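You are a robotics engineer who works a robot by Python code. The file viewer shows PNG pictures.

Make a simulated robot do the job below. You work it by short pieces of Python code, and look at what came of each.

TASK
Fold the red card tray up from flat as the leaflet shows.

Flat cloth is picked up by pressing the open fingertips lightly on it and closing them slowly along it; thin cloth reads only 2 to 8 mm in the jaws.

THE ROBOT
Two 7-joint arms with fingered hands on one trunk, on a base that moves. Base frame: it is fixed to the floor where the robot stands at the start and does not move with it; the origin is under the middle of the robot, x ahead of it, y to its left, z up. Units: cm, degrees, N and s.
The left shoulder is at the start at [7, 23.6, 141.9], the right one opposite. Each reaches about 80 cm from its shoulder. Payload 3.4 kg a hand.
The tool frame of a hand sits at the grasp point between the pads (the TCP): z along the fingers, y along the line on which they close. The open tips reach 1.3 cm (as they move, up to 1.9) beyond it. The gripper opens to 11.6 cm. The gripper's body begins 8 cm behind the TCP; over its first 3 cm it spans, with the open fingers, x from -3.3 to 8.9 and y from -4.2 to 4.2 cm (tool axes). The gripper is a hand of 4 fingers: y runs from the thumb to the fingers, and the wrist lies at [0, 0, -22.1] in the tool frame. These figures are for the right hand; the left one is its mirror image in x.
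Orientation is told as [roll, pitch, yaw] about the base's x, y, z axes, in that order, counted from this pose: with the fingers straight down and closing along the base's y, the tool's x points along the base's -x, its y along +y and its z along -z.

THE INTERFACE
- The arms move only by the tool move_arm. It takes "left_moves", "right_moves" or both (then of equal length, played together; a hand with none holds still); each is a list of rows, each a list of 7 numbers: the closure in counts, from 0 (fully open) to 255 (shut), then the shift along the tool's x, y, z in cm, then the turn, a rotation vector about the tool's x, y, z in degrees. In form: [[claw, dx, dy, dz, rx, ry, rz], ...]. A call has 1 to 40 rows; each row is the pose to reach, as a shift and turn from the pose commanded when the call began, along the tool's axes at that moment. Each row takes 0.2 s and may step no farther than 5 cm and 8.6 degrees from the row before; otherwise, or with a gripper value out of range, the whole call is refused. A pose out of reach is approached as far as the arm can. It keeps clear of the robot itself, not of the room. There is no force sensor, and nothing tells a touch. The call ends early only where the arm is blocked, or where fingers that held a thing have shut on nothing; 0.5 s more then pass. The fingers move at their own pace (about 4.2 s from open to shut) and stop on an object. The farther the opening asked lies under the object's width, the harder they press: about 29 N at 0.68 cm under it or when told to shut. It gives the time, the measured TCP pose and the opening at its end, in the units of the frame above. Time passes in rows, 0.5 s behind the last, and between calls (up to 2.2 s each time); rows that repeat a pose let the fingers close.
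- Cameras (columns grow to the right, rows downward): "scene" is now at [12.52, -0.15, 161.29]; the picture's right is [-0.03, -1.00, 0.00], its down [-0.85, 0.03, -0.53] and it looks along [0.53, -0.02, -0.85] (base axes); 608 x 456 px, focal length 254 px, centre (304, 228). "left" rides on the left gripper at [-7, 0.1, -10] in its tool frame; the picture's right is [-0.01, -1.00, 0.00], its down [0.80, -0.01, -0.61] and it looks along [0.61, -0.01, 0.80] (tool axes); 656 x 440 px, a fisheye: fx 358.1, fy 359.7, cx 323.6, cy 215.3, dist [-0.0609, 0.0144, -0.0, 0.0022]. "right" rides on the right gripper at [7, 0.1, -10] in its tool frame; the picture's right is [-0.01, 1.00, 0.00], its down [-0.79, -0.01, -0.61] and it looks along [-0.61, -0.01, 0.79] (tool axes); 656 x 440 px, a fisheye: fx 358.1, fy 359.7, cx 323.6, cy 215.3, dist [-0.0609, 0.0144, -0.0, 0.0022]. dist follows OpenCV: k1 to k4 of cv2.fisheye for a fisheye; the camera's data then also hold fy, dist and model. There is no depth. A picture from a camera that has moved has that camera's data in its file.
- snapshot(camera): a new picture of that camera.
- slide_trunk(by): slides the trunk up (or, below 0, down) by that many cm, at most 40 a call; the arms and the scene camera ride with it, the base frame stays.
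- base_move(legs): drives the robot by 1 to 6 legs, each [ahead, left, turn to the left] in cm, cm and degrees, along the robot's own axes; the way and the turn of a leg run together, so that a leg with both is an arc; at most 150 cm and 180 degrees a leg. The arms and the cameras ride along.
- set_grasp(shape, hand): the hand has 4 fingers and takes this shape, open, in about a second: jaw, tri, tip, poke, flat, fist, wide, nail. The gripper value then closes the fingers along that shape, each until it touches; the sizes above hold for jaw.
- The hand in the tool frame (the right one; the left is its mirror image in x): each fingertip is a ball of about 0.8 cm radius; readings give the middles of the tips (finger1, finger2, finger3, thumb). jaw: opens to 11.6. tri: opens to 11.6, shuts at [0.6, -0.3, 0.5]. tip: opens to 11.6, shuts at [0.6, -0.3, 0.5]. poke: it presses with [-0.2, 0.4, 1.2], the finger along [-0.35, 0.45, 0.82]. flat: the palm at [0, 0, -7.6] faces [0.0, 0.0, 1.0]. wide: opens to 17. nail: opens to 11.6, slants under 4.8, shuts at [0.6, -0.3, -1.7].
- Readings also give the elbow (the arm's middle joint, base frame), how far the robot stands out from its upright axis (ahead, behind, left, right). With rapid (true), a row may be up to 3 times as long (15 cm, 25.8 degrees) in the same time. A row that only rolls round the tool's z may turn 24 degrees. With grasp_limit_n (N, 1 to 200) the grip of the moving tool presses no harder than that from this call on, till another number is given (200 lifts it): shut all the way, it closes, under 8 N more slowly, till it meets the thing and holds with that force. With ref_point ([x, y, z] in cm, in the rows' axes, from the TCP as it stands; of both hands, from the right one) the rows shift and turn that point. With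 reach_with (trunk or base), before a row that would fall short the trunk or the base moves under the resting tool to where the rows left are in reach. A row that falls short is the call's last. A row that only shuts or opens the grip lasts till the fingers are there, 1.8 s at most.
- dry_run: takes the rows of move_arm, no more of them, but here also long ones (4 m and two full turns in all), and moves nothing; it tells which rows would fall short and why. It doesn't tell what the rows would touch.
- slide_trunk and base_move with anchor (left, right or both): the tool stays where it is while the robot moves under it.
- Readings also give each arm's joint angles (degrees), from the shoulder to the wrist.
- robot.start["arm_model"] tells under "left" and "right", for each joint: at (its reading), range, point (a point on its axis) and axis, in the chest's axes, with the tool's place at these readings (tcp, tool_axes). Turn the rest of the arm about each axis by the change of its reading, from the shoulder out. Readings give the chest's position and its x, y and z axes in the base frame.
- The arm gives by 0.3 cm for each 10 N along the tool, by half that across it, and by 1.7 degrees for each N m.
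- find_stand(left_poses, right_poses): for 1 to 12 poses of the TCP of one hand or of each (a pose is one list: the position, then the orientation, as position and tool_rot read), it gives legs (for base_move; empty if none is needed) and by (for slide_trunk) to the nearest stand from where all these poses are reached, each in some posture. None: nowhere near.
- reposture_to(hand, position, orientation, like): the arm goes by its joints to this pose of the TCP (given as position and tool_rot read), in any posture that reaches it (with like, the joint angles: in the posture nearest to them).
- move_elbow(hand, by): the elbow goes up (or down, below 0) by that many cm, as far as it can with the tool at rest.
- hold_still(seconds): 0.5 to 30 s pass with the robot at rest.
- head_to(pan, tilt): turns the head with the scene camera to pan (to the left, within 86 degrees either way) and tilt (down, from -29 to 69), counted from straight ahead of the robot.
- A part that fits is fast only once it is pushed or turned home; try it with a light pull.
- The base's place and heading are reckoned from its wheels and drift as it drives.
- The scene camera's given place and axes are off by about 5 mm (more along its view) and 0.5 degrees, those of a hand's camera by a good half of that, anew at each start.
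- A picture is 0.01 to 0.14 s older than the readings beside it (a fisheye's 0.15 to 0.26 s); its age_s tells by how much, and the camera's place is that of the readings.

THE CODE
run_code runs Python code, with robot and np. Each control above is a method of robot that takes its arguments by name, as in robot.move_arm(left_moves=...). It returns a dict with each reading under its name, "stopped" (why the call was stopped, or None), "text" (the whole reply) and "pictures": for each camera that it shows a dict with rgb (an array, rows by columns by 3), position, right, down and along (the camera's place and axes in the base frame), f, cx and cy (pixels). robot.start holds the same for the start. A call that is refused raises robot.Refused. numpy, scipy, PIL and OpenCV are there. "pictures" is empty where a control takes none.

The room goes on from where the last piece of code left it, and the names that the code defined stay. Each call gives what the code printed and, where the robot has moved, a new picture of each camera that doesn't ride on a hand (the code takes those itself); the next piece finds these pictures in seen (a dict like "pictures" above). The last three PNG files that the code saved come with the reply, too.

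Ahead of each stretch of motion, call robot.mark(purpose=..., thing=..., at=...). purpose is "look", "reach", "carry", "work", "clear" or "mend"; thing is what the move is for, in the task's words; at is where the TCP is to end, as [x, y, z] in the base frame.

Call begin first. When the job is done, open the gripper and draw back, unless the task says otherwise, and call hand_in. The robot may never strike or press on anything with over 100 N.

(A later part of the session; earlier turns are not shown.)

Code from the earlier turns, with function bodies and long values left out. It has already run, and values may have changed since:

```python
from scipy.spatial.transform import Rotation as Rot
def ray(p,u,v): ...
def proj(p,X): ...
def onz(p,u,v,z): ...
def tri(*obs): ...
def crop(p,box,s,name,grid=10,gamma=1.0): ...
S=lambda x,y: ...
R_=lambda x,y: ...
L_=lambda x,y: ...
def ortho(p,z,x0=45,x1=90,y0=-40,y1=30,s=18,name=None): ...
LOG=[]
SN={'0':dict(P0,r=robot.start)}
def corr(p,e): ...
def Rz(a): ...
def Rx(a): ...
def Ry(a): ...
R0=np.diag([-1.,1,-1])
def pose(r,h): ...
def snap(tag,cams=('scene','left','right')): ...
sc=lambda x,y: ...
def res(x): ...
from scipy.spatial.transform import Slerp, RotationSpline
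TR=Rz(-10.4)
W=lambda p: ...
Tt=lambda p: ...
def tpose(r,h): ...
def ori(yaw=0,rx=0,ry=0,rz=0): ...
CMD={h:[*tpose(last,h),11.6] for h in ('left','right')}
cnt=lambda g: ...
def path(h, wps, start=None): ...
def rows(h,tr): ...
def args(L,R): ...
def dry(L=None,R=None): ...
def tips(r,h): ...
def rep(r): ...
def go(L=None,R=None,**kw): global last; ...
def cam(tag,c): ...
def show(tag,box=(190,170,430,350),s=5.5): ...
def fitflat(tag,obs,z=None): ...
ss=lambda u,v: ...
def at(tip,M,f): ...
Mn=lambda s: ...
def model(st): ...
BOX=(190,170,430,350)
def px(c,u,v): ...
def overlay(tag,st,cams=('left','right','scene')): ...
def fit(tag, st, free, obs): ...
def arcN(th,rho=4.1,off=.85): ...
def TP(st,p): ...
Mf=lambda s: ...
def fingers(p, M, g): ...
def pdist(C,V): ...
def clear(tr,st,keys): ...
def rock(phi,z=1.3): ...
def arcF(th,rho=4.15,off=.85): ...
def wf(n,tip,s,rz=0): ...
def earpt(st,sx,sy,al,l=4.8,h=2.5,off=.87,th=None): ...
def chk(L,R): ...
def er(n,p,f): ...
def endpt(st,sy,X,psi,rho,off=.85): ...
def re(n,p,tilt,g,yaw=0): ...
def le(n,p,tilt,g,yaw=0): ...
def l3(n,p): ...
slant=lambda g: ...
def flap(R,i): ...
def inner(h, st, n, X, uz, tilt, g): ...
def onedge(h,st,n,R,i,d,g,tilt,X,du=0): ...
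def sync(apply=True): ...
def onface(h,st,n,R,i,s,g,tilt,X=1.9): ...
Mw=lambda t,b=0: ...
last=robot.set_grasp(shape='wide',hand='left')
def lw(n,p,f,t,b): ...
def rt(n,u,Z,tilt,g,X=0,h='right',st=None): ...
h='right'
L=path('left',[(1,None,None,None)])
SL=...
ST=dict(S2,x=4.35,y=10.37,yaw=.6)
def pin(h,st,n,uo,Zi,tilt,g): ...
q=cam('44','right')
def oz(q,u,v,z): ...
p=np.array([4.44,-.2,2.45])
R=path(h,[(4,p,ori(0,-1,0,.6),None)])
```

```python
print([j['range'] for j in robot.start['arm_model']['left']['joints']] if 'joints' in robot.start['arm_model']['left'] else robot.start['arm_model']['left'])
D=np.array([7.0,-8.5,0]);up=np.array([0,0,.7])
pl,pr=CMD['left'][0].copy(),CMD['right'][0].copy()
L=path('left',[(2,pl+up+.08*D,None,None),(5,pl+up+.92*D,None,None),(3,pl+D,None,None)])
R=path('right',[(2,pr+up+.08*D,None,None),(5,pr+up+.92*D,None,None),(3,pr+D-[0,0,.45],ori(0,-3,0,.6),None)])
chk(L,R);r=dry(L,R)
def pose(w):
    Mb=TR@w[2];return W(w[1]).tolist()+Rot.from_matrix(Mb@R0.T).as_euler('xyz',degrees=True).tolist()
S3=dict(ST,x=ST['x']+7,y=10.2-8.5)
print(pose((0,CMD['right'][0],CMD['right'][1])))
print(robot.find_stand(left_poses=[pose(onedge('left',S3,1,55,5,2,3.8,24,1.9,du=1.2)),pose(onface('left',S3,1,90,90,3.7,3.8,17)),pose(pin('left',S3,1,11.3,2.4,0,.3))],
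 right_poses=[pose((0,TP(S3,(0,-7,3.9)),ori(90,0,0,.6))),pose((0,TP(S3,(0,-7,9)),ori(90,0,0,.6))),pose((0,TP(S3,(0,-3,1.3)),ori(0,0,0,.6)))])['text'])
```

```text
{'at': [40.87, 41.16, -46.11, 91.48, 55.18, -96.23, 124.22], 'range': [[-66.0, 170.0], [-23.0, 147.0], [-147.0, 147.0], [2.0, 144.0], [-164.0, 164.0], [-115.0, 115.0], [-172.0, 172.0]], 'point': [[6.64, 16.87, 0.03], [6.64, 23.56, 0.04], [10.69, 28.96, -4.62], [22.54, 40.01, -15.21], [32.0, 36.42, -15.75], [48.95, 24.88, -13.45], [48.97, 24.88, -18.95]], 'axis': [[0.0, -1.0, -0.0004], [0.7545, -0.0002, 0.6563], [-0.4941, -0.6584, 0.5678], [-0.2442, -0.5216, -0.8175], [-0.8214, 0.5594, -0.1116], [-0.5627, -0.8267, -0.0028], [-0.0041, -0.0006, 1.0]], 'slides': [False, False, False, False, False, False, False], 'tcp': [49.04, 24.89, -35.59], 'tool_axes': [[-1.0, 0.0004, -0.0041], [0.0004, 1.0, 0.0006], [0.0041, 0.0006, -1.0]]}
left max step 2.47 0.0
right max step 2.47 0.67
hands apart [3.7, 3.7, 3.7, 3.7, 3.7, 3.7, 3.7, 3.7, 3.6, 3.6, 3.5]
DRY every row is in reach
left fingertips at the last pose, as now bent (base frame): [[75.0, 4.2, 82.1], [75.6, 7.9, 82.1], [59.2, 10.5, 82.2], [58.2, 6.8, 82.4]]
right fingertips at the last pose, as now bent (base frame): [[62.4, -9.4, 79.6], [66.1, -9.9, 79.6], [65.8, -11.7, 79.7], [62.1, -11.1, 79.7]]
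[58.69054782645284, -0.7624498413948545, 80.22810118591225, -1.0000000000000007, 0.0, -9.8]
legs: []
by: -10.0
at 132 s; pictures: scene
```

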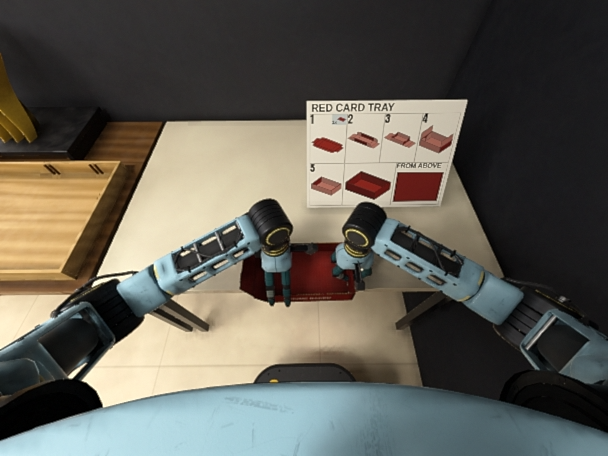

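```python
for D in ([7,-8.5],[5.5,-8],[5.5,-6],[5,-4],[5,0]):
    S3=dict(ST,x=ST['x']+D[0],y=10.2+D[1])
    lp=[pose(onedge('left',S3,1,55,5,2,3.8,24,1.9,du=1.2)),pose(onface('left',S3,1,90,90,3.7,3.8,17)),pose(pin('left',S3,1,11.3,2.4,0,.3))]
    rp=[pose((0,TP(S3,(0,-7,3.9)),ori(90,0,0,.6))),pose((0,TP(S3,(0,-7,9)),ori(90,0,0,.6))),pose((0,TP(S3,(0,-3,1.3)),ori(0,0,0,.6)))]
    print(D,[robot.find_stand(left_poses=[p])['by'] for p in lp],[robot.find_stand(right_poses=[p])['by'] for p in rp])
print(Tt(np.array(last['chest position'])))
for r,c in LOG:
    print(np.round(tpose(r,'left')[0],1),r['left_joint angles'][3],r['left_joint angles'][5],end=' | ')
```

```text
[7, -8.5] [0.0, 0.0, -10.0] [0.0, 0.0, 0.0]
[5.5, -8] [0.0, 0.0, -10.0] [0.0, 0.0, 0.0]
[5.5, -6] [0.0, 0.0, -10.0] [0.0, 0.0, 0.0]
[5, -4] [0.0, 0.0, 0.0] [0.0, 0.0, 0.0]
[5, 0] [0.0, 0.0, 0.0] [0.0, 0.0, 0.0]
[-33.92  11.6   45.04]
Traceback (most recent call last):
  File "code75", line 8, in <module>
    print(np.round(tpose(r,'left')[0],1),r['left_joint angles'][3],r['left_joint angles'][5],end=' | ')
                   ~~~~~^^^^^^^^^^
  File "code12", line 8, in tpose
    t,M=pose(r,h); return Tt(t),TR.T@M
        ~~~~^^^^^
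TypeError: pose() takes 1 positional argument but 2 were given
at 132 s; pictures: scene
```

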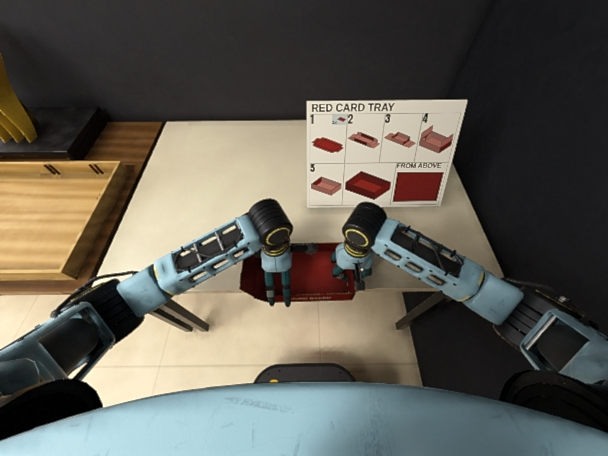

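```python
wpose=pose
import linecache
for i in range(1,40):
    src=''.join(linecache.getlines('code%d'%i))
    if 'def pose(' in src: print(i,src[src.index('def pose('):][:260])
def pose(r,h): return np.array(r[h+'_position'],float),Rot.from_euler('xyz',r[h+'_tool_rot'],degrees=True).as_matrix()@R0
rep(last)
for Dv in ([7,-8.5],[5.5,-6]):
    S3=dict(ST,x=ST['x']+Dv[0],y=10.2+Dv[1])
    tr=[list(w[1:]) for w in (onedge('left',S3,1,55,5,2,3.8,24,1.9,du=1.2),onface('left',S3,1,90,5,3.9,3.8,22),onface('left',S3,1,90,90,3.7,3.8,17),pin('left',S3,1,11.3,2.4,8,.3),pin('left',S3,1,11.3,1.6,-4,.3),pin('left',S3,1,11.3,10,0,.3))]
    r=dry(tr,None)
```

```text
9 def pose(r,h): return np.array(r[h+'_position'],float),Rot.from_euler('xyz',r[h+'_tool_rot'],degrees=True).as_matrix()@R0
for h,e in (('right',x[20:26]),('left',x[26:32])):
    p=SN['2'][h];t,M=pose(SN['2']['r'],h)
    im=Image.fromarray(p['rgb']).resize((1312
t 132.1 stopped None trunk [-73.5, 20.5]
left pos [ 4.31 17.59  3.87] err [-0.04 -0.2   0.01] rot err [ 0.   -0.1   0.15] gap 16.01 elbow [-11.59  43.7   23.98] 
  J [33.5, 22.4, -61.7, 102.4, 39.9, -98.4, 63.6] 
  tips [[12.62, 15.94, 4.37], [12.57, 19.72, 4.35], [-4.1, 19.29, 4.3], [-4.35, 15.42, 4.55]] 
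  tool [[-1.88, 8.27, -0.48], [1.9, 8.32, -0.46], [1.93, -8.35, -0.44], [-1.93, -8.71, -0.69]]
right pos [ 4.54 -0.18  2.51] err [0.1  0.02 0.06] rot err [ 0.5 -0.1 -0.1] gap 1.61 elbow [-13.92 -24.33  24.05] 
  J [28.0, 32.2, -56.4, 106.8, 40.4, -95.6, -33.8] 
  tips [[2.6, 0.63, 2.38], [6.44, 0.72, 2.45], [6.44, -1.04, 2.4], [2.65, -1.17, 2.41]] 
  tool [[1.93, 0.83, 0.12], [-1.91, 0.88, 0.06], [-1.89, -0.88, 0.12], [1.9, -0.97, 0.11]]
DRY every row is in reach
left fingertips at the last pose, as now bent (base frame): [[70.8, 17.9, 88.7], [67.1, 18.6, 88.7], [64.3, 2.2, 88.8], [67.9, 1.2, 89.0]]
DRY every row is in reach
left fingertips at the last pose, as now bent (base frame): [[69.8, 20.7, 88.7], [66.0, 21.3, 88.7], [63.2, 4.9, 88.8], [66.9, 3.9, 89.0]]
at 132 s; pictures: scene
```

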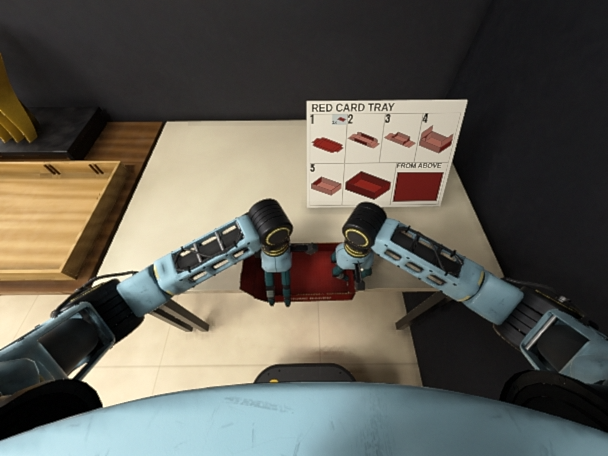

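```python
Dv=np.array([6.5,-7.0,0]);upv=np.array([0,0,.35])
L=path('left',[(2,pl+upv+.08*Dv,None,None),(5,pl+upv+.92*Dv,None,None),(2,pl+Dv,None,None),(2,None,None,None)])
R=path('right',[(2,pr+upv+.08*Dv,None,None),(5,pr+upv+.92*Dv,None,None),(2,pr+Dv,None,None),(2,pr+Dv-[0,0,.5],ori(0,-4,0,.6),None)])
chk(L,R)
robot.mark(purpose='carry',thing='red card tray',at=W(R[-1][0]).tolist())
go(L,R);show('47',box=(210,150,450,330))
```

```text
left max step 2.1 0.0
right max step 2.1 1.5
hands apart [3.7, 3.7, 3.7, 3.7, 3.7, 3.7, 3.7, 3.7, 3.7, 3.7, 3.5, 3.3]
t 135.6 stopped None trunk [-73.5, 20.5]
left pos [10.81 10.85  3.91] err [-0.04  0.06  0.05] rot err [-0.1  -0.    0.05] gap 16.03 elbow [-7.77 35.06 25.7 ] 
  J [43.0, 4.6, -62.2, 75.9, 39.3, -94.5, 57.9] 
  tips [[19.7, 9.11, 4.84], [19.47, 12.98, 4.76], [1.98, 12.49, 4.9], [2.02, 8.85, 4.8]] 
  tool [[-1.98, 8.84, -0.92], [1.9, 8.71, -0.85], [1.87, -8.78, -0.99], [-1.77, -8.84, -0.89]]
right pos [11.05 -7.12  2.54] err [0.11 0.08 0.59] rot err [0.5  0.01 0.2 ] gap 1.74 elbow [-12.45 -25.74  25.92] 
  J [33.9, 34.9, -53.0, 94.3, 44.4, -92.9, -46.3] 
  tips [[9.11, -6.32, 2.37], [12.94, -6.22, 2.43], [12.96, -7.82, 2.54], [9.16, -8.12, 2.49]] 
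  tool [[1.93, 0.83, 0.12], [-1.91, 0.88, 0.06], [-1.9, -0.73, 0.05], [1.9, -0.97, 0.11]]
at 136 s; pictures: scene, left.png, right.png, scene.png
```

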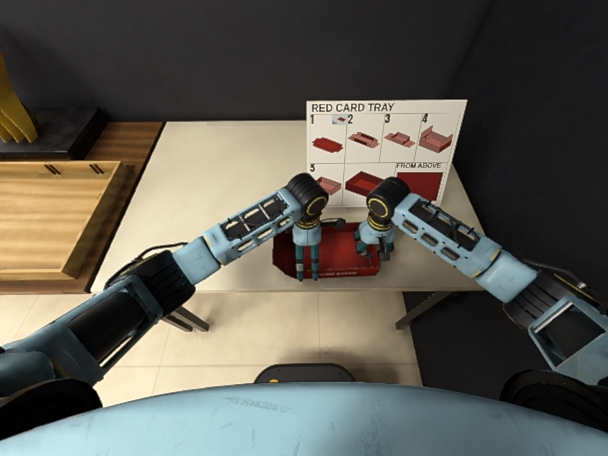

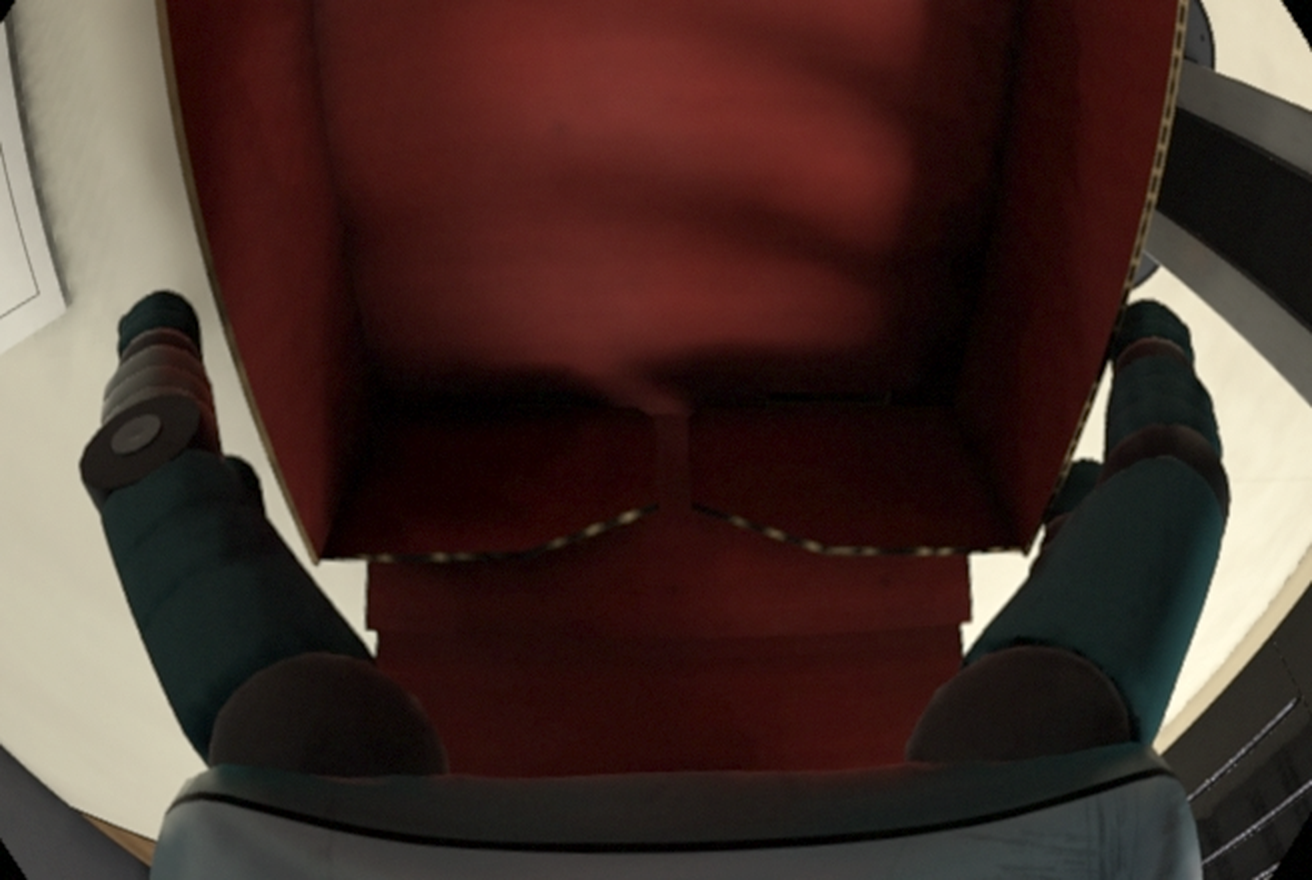

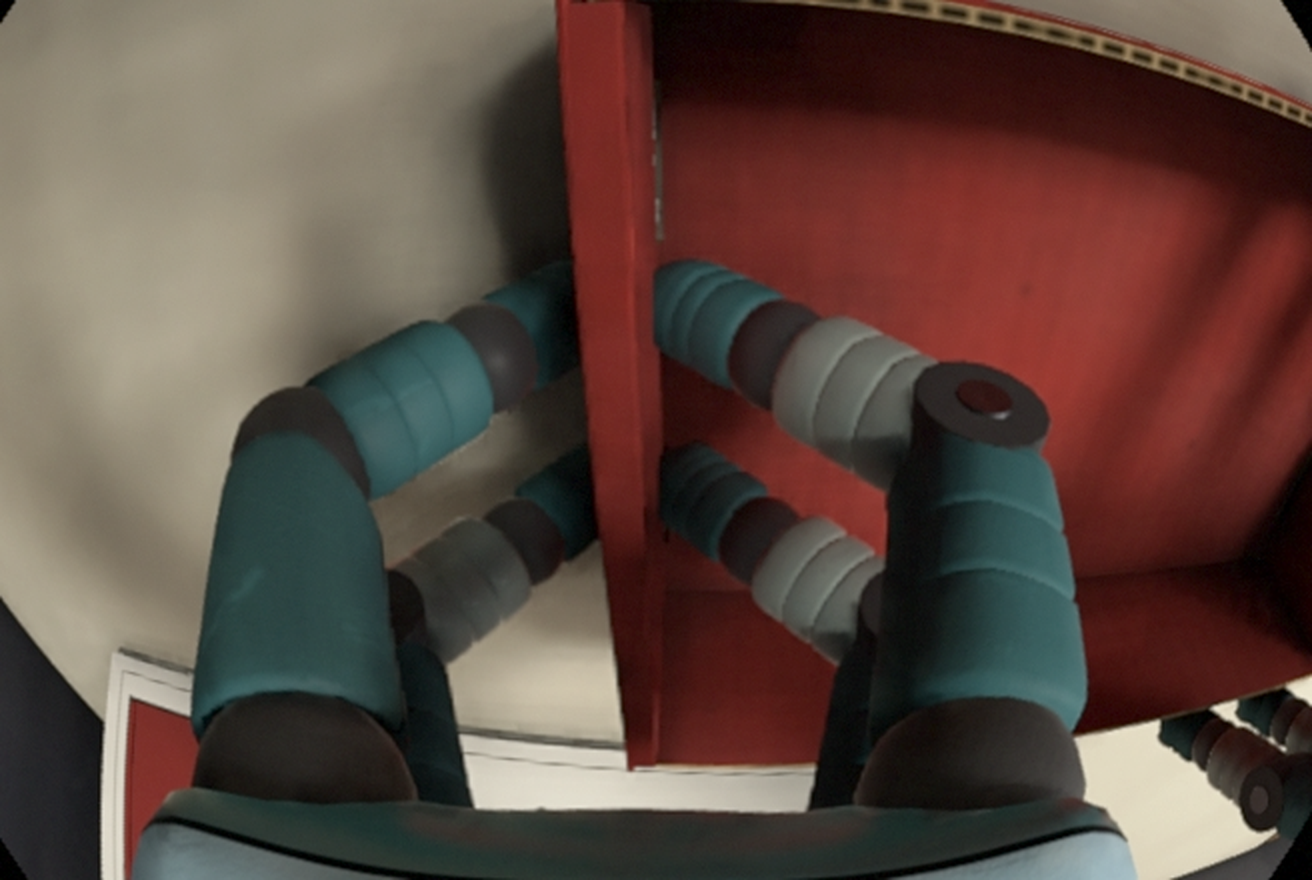

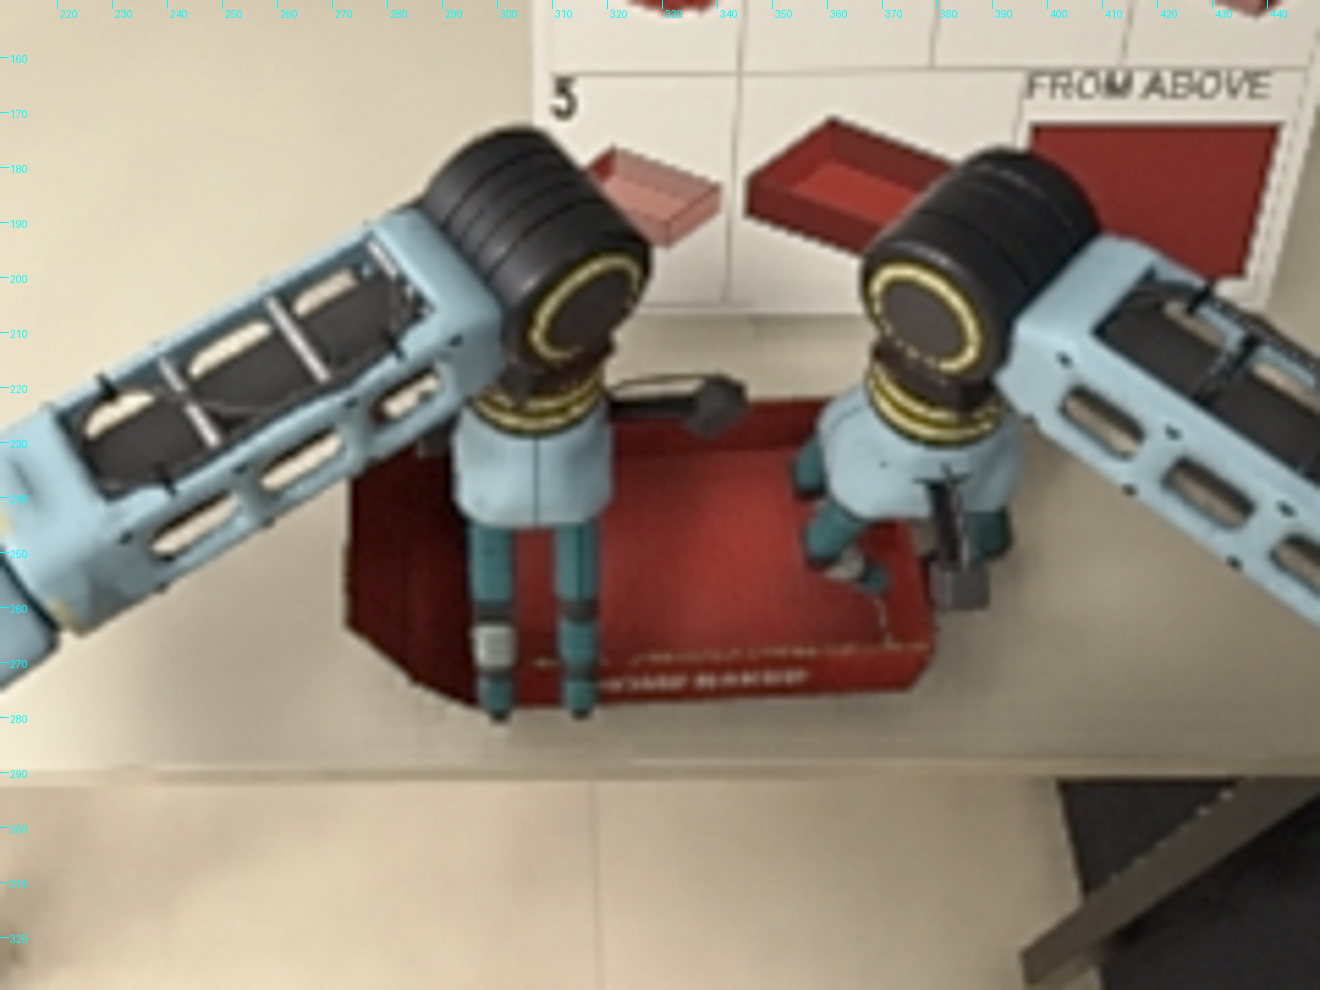

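```python
BOX=(210,150,450,330) if not isinstance(BOX,np.ndarray) else np.array((210,150,450,330))
show.__defaults__=((210,150,450,330),5.5)
p1=pr+Dv+[0,0,.05]
R=path('right',[(1,p1,ori(0,-3,0,.6),1.3),(4,p1+[0,0,.6],None,3.4)])
L=path('left',[(1,pl+Dv+[0,0,.6],None,11.3),(4,pl+Dv+[0,0,7.5],None,11.3)])
chk(L,R)
robot.mark(purpose='clear',thing='right inner wall and long walls of the red card tray',at=W(L[-1][0]).tolist())
go(L,R);show('48')
```

```text
left max step 2.32 0.0
right max step 0.55 1.0
hands apart [3.3, 3.5, 3.9, 3.7, 2.6, 2.3]
t 137.8 stopped None trunk [-73.5, 20.5]
left pos [10.98 11.02 11.53] err [0.13 0.23 0.17] rot err [-0.1  -0.    0.05] gap 16.74 elbow [-6.17 35.94 27.47] 
  J [47.7, 6.0, -58.8, 85.4, 43.9, -105.4, 61.6] 
  tips [[20.23, 9.42, 12.75], [20.25, 13.15, 12.57], [1.85, 12.67, 12.58], [1.83, 9.05, 12.82]] 
  tool [[-1.84, 9.2, -1.21], [1.89, 9.32, -1.04], [1.89, -9.09, -1.05], [-1.73, -9.2, -1.29]]
right pos [11.09 -7.35  3.04] err [ 0.15 -0.15 -0.06] rot err [ 0.1 -0.1  0.3] gap 3.39 elbow [-12.05 -26.01  26.43] 
  J [33.6, 35.9, -52.2, 96.2, 45.3, -93.4, -46.0] 
  tips [[9.15, -4.91, 2.53], [12.95, -4.89, 2.38], [13.08, -9.89, 2.62], [9.18, -9.89, 2.85]] 
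  tool [[1.9, 2.5, 0.38], [-1.9, 2.47, 0.54], [-1.95, -2.54, 0.55], [1.95, -2.49, 0.31]]
at 138 s; pictures: scene, left.png, right.png, scene.png
```

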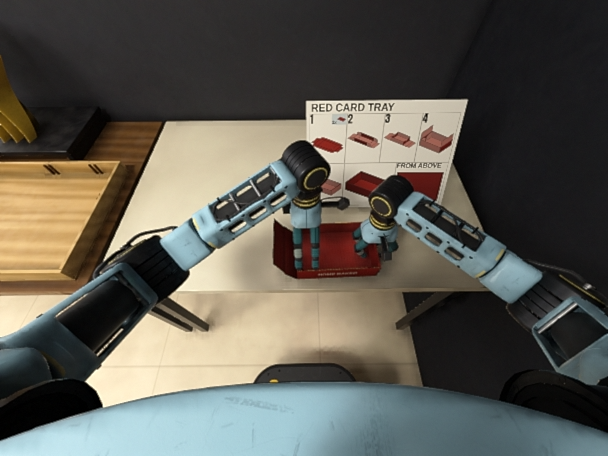

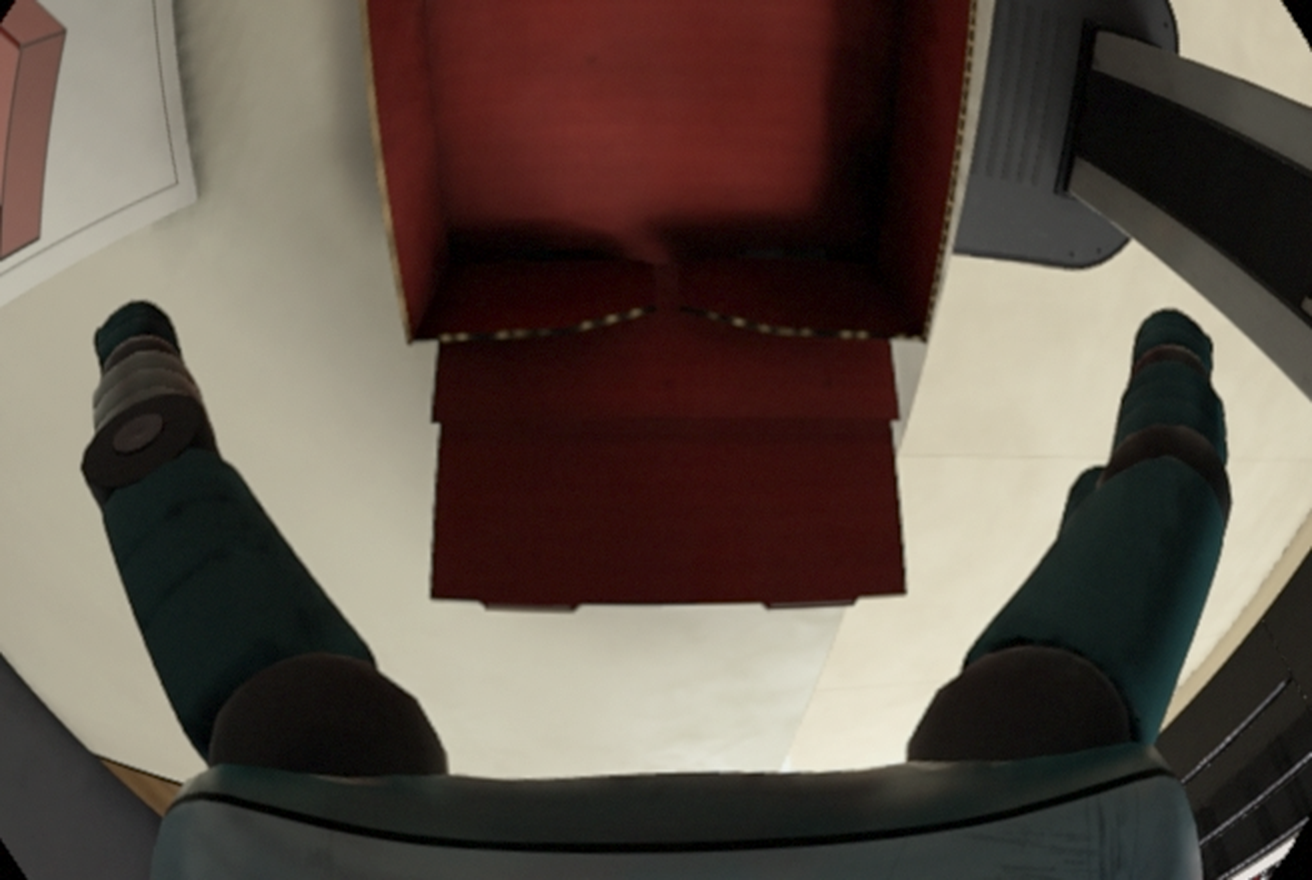

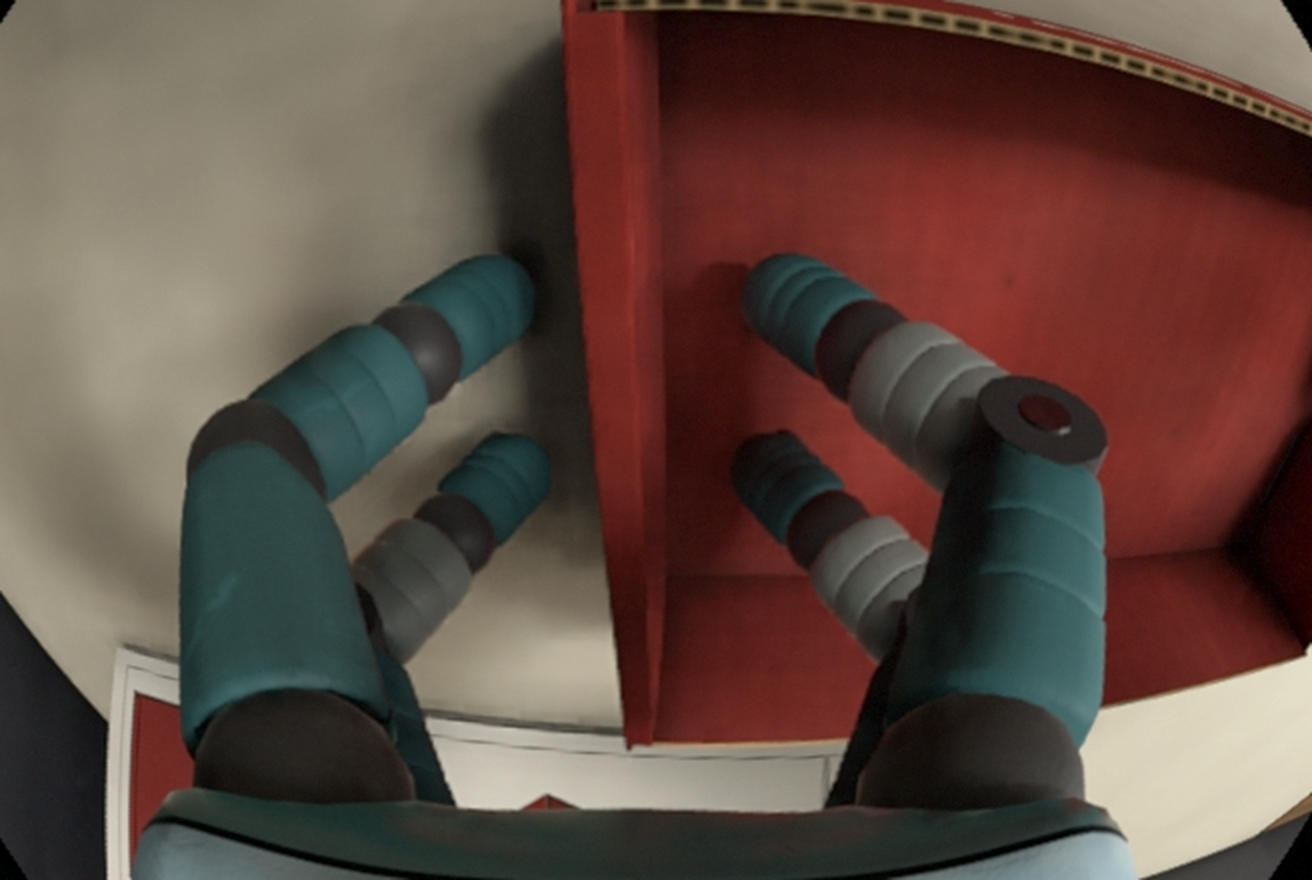

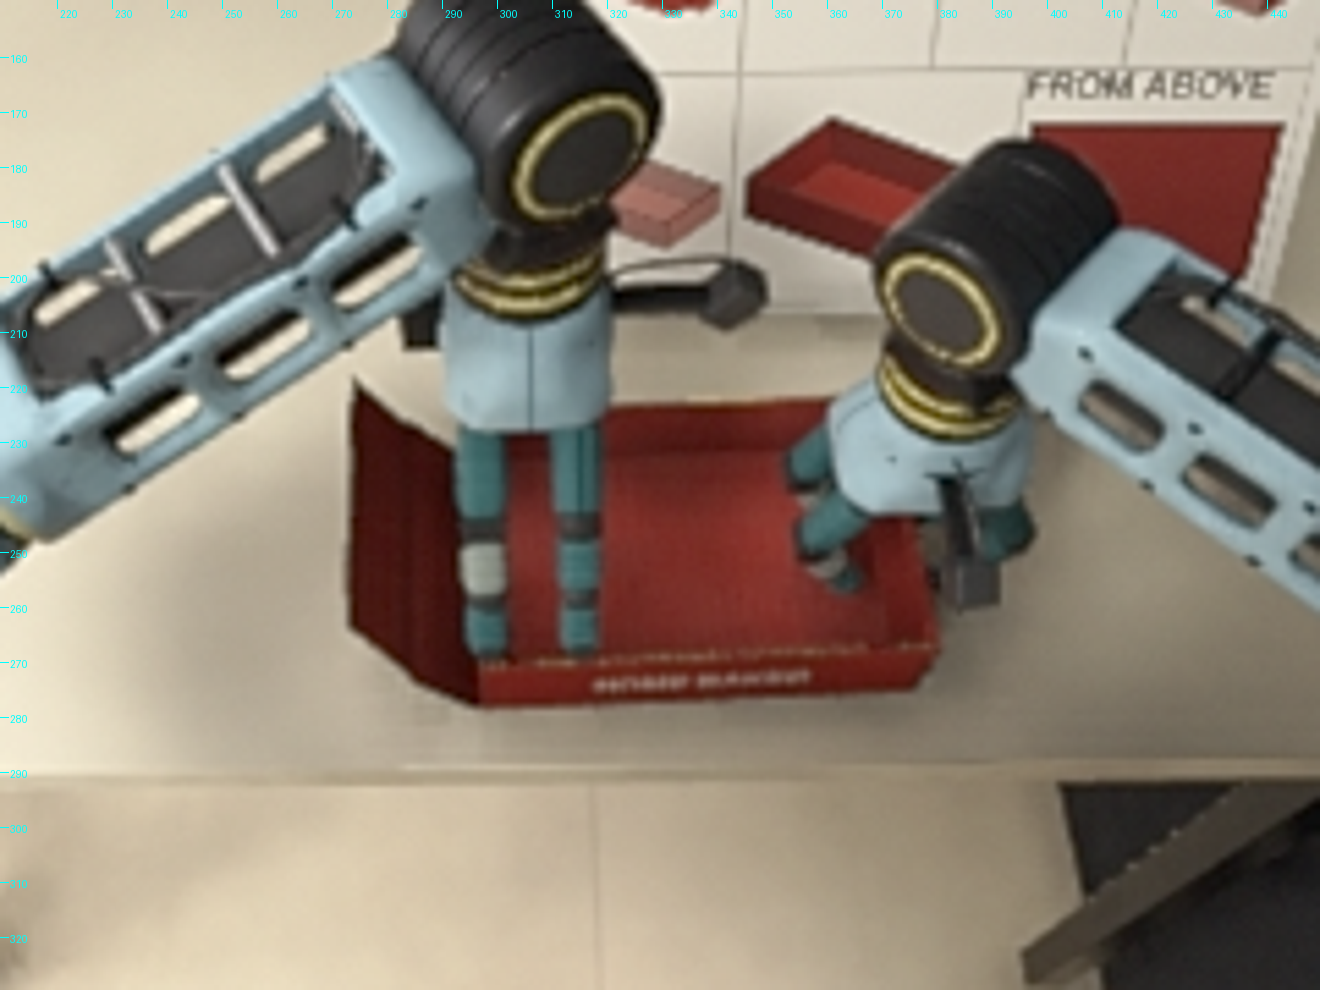

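```python
SL=fit('48',dict(SL,x=10.8,y=3.3),['x','y','yaw','N','F','NL','FL','L','iL'],[
('left','F',1,2,364,10),('left','F',1,2,381,170),('left','F',1,None,411,342),
('left','N',1,2,973,10),('left','N',1,2,955,170),('left','N',1,None,926,341),
('left','FL',3,None,655,308),('left','NL',3,None,682,308),
('left','L',1,None,432,421),('left','L',2,None,900,420),('left','iL',1,None,431,597),('left','iL',2,None,907,593),
('left','base',0,1,433,40),('left','base',0,1,443,200),('left','base',2,3,897,60)])
q7,q8=cam('47','right'),cam('48','right')
print('slot inner edge 47',oz(q7,661,120,.33),oz(q7,663,230,.33),oz(q7,668,535,.33))
print('wall foot 48',oz(q8,660,120,.33),oz(q8,664,300,.33),oz(q8,665,560,.33))
print('spine 48',oz(q8,569,100,5.65),oz(q8,604,550,5.65),oz(q8,626,100,5.65),oz(q8,644,550,5.65))
overlay('48',SL,cams=('left',))
crop(SN['48']['right'],(270,0,390,150),7,'a.png',gamma=.6)
crop(SN['47']['right'],(270,0,390,150),7,'b.png',gamma=.6)
```

```text
{'x': 10.66, 'y': 3.19, 'yaw': 1.94, 'N': 92.04, 'F': 91.39, 'NL': 88.5, 'FL': 88.84, 'L': 55.73, 'iL': 10.57} rms 0.99
slot inner edge 47 [ 6.44 -6.85  0.33] [ 8.46 -6.78  0.33] [15.94 -6.51  0.33]
wall foot 48 [ 6.73 -6.96  0.33] [10.35 -6.83  0.33] [17.72 -6.63  0.33]
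spine 48 [ 5.36 -7.74  5.65] [11.75 -7.53  5.65] [ 5.37 -7.16  5.65] [11.71 -6.94  5.65]
at 138 s; pictures: left.png, a.png, b.png
```

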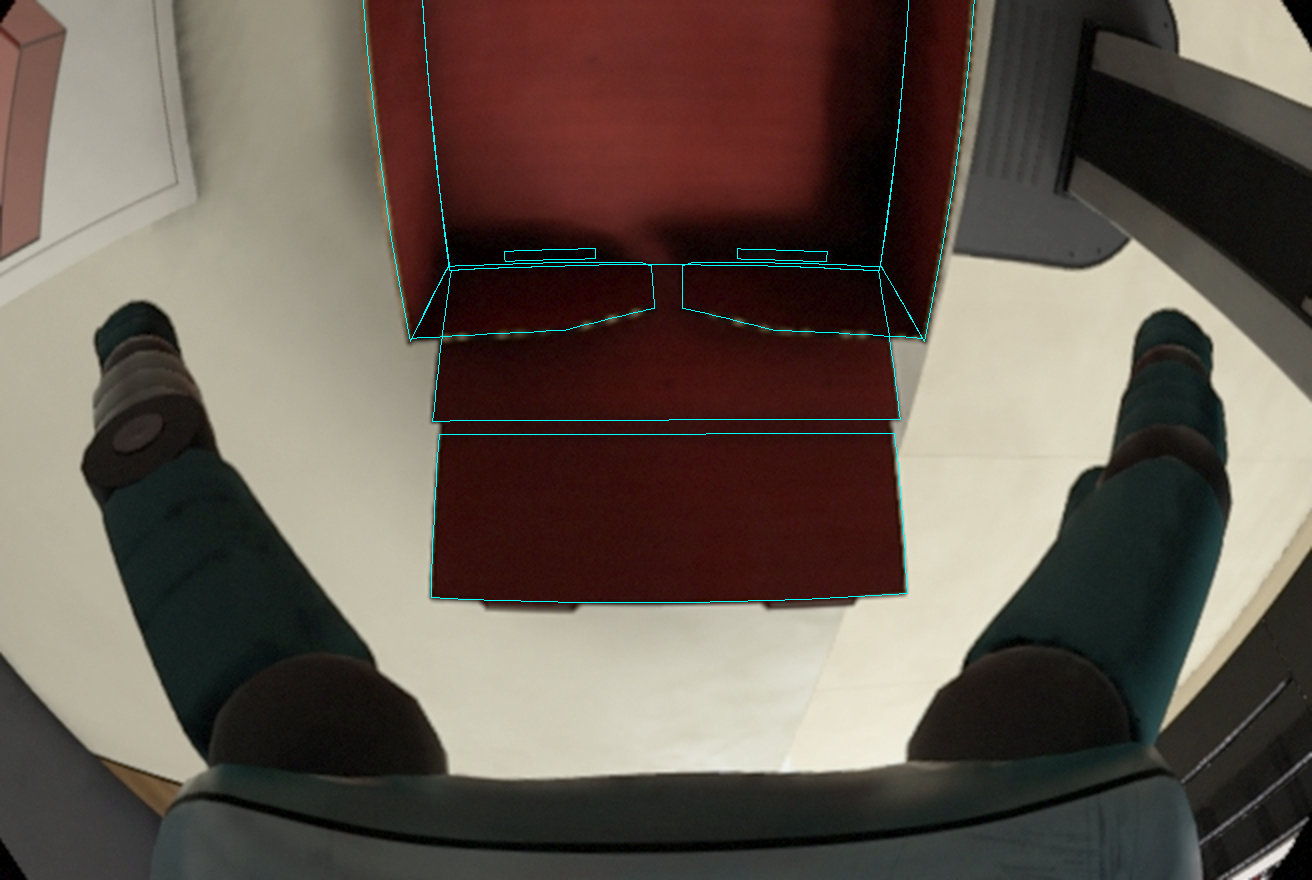

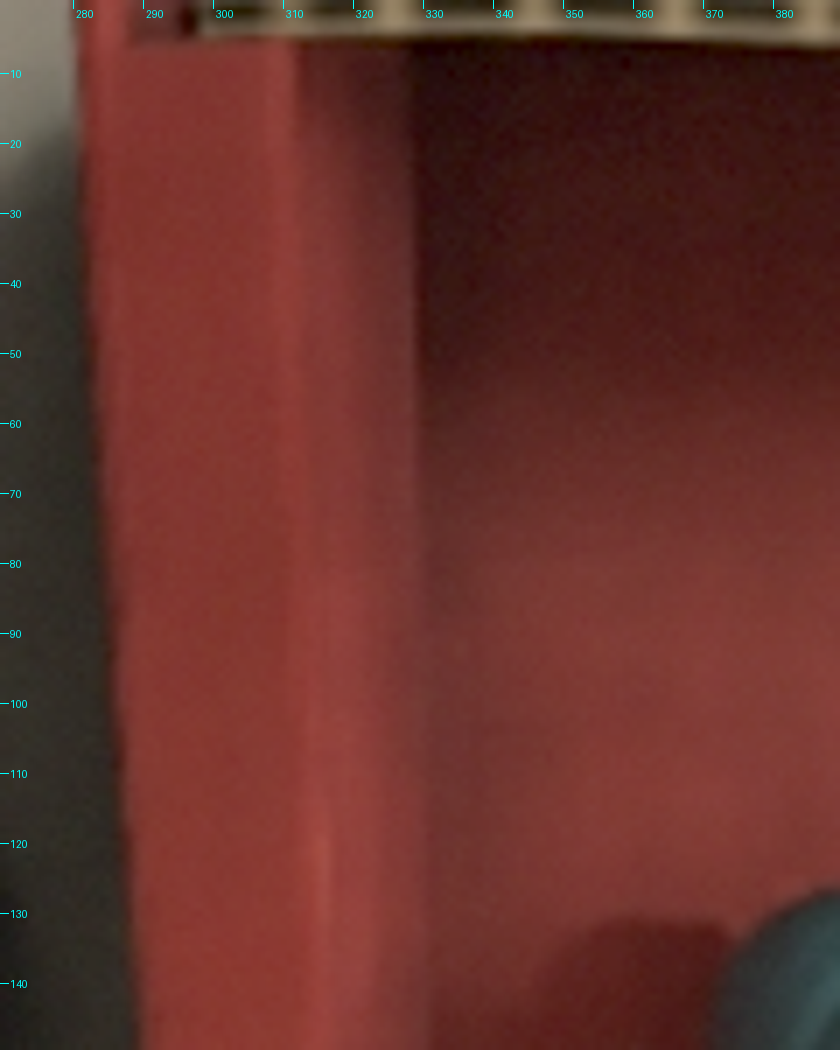

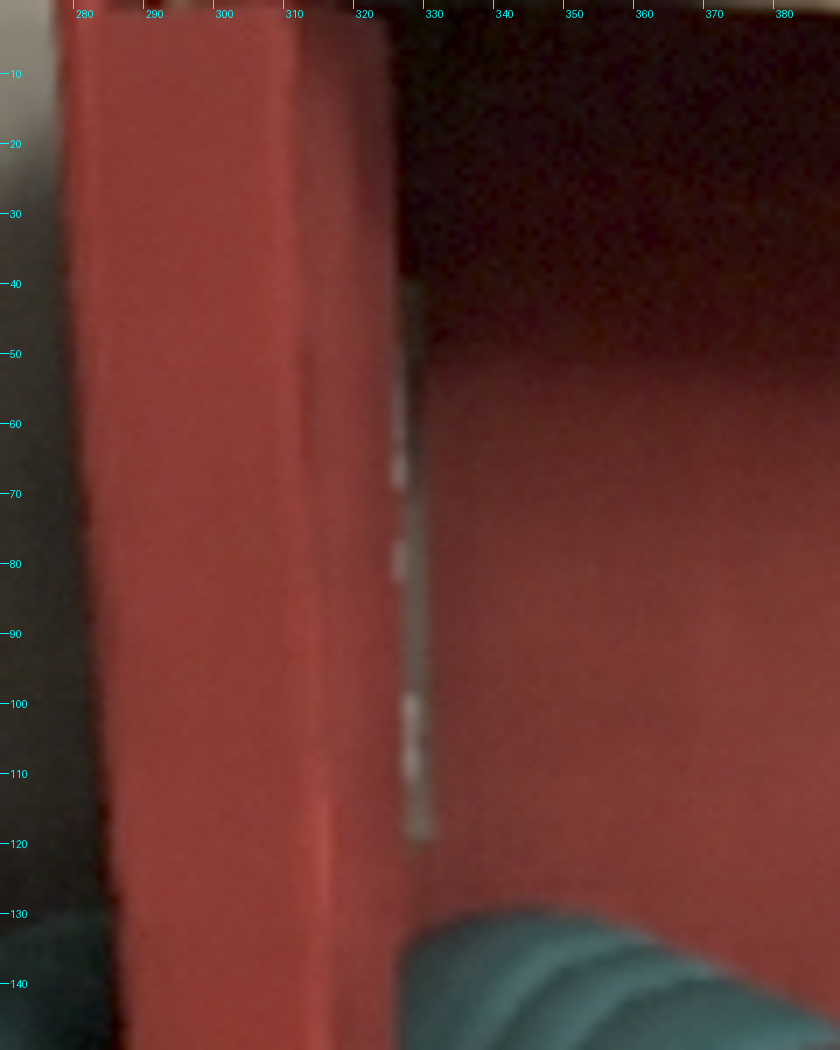

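```python
SL=dict(SL,R=89,iR=180,NR=90,FR=90)
ST=dict(SL,x=10.65,y=3.15)
end=onedge('left',SL,4,55.7,10.5,1.7,3.8,24,1.9,du=1.2)
robot.mark(purpose='reach',thing='left end wall of the red card tray',at=W(end[1]).tolist())
last=robot.set_grasp(shape='jaw',hand='left');CMD['left'][2]=11.6;rep(last);sync(False)
Ma,Mb=CMD['left'][1],end[2]
sl=Slerp([0,1],Rot.from_matrix([Ma,Mb]))
L=path('left',[(4,TP(SL,(0,10.5,14.2)),sl(4/12).as_matrix(),9.4),(4,TP(SL,(0,15.5,14.6)),sl(8/12).as_matrix(),7.2),(4,TP(SL,(0,20.8,12.3)),Mb,5.0),end])
R=path('right',[(3,None,None,None),rt(11,6.5,2.3,-2,9.6),rt(2,6.5,1.5,-2,9.6)])
chk(L,R);clear(L,SL,['iL']);clear(R,ST,['R','iR']);r=dry(L,R)
```

```text
t 138.7 stopped None trunk [-73.5, 20.5]
left pos [10.97 11.05 11.52] err [0.12 0.26 0.16] rot err [-0.1  -0.    0.05] gap 11.54 elbow [-6.17 35.94 27.47] 
  J [47.7, 6.0, -58.8, 85.4, 43.9, -105.4, 61.6] 
  tips [[17.74, 9.34, 11.16], [17.73, 13.11, 11.11], [4.24, 12.76, 11.15], [4.33, 9.07, 11.08]] 
  tool [[-1.88, 6.73, 0.37], [1.89, 6.82, 0.41], [1.89, -6.68, 0.37], [-1.8, -6.69, 0.45]]
right pos [11.09 -7.35  3.04] err [ 0.15 -0.15 -0.06] rot err [ 0.1 -0.1  0.3] gap 3.39 elbow [-12.05 -26.01  26.43] 
  J [33.6, 35.9, -52.2, 96.2, 45.3, -93.4, -46.0] 
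  tips [[9.15, -4.91, 2.53], [12.95, -4.89, 2.38], [13.08, -9.89, 2.62], [9.18, -9.89, 2.85]] 
  tool [[1.9, 2.5, 0.38], [-1.9, 2.47, 0.54], [-1.95, -2.54, 0.55], [1.95, -2.49, 0.31]]
left commanded [10.74 10.81 11.37] mine [10.85 10.79 11.36] rot [-0.3   0.51  0.2 ]
right commanded [11.01 -7.25  3.07] mine [10.94 -7.2   3.1 ] rot [-0.05 -1.45  0.36]
left max step 1.83 7.75
right max step 0.53 0.15
hands apart [2.3, 2.8, 3.9, 5.5, 7.4, 9.3, 11.1, 11.8, 12.6, 13.8, 15.4, 16.9, 17.8, 17.5, 17.2, 17.1, 17.2]
iL [4.6, 3.6, 2.9, 2.5, 2.4, 2.7, 2.7, 3.2, 4.2, 4.1, 3.6, 3.1, 2.2, 1.3, 1.3, 1.3]
R [1.4, 1.4, 1.4, 1.6, 1.7, 1.6, 1.4, 1.2, 1.0, 0.7, 0.6, 0.4, 0.3, 0.3, 0.3, 0.2]
iR [1.4, 1.4, 1.4, 1.8, 2.1, 2.0, 1.9, 1.7, 1.4, 1.2, 1.0, 0.9, 0.8, 0.7, 0.7, 0.6]
DRY every row is in reach
left fingertips at the last pose, as now bent (base frame): [[71.1, 27.5, 82.1], [67.4, 28.1, 82.1], [65.6, 16.0, 87.6], [69.3, 15.4, 87.6]]
right fingertips at the last pose, as now bent (base frame): [[63.0, -2.4, 78.8], [66.7, -2.9, 78.7], [66.0, -7.9, 78.9], [62.3, -7.3, 79.0]]
at 139 s; pictures: scene
```

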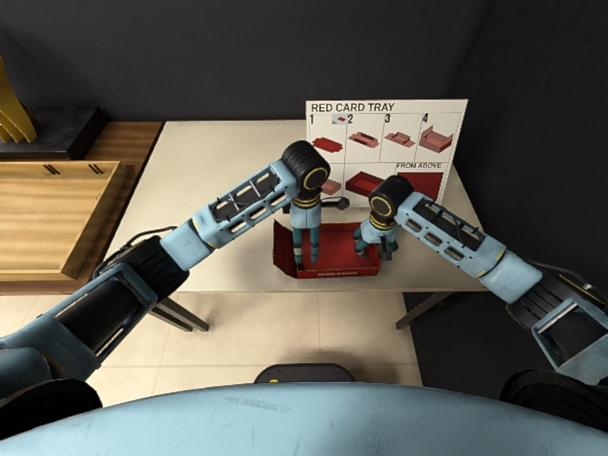

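```python
R=path('right',[rt(4,9.9,3.0,-2.7,5.3),rt(9,7.0,2.4,-2,9.6),rt(3,6.9,1.5,-2,9.6)])
chk(L,R);clear(R,ST,['R'])
go(L,R);show('49')
```

```text
left max step 1.83 7.75
right max step 0.43 0.34
hands apart [2.3, 2.8, 3.8, 5.3, 7.1, 9.0, 10.9, 11.6, 12.5, 13.8, 15.5, 17.1, 18.1, 17.9, 17.6, 17.5, 17.6]
R [1.6, 1.8, 1.9, 2.0, 2.0, 1.9, 1.8, 1.6, 1.4, 1.2, 1.0, 0.9, 0.8, 0.7, 0.6, 0.6]
t 142.6 stopped None trunk [-73.5, 20.5]
left pos [ 9.87 23.8   7.54] err [-0.09 -0.05  0.1 ] rot err [-0.21  0.29 -0.14] gap 3.75 elbow [-16.1   48.85  23.83] 
  J [22.6, 33.1, -34.7, 102.1, 59.3, -86.2, 128.9] 
  tips [[11.71, 26.1, 6.03], [7.92, 25.95, 5.92], [7.98, 21.08, 8.18], [11.82, 21.17, 8.14]] 
  tool [[-1.92, 2.66, 0.45], [1.87, 2.69, 0.58], [1.97, -2.68, 0.52], [-1.87, -2.7, 0.55]]
right pos [11.04 -3.83  1.72] err [ 0.16 -0.08  0.22] rot err [ 0.91 -0.17 -0.04] gap 9.56 elbow [-11.56 -23.94  25.53] 
  J [34.0, 31.0, -54.1, 92.5, 43.6, -91.3, -45.7] 
  tips [[8.96, 1.76, 1.08], [12.8, 1.67, 1.12], [13.14, -9.39, 1.38], [9.31, -9.47, 1.36]] 
  tool [[1.9, 5.66, 0.53], [-1.94, 5.44, 0.5], [-1.91, -5.62, 0.46], [1.92, -5.58, 0.46]]
at 143 s; pictures: scene, left.png, right.png, scene.png
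```

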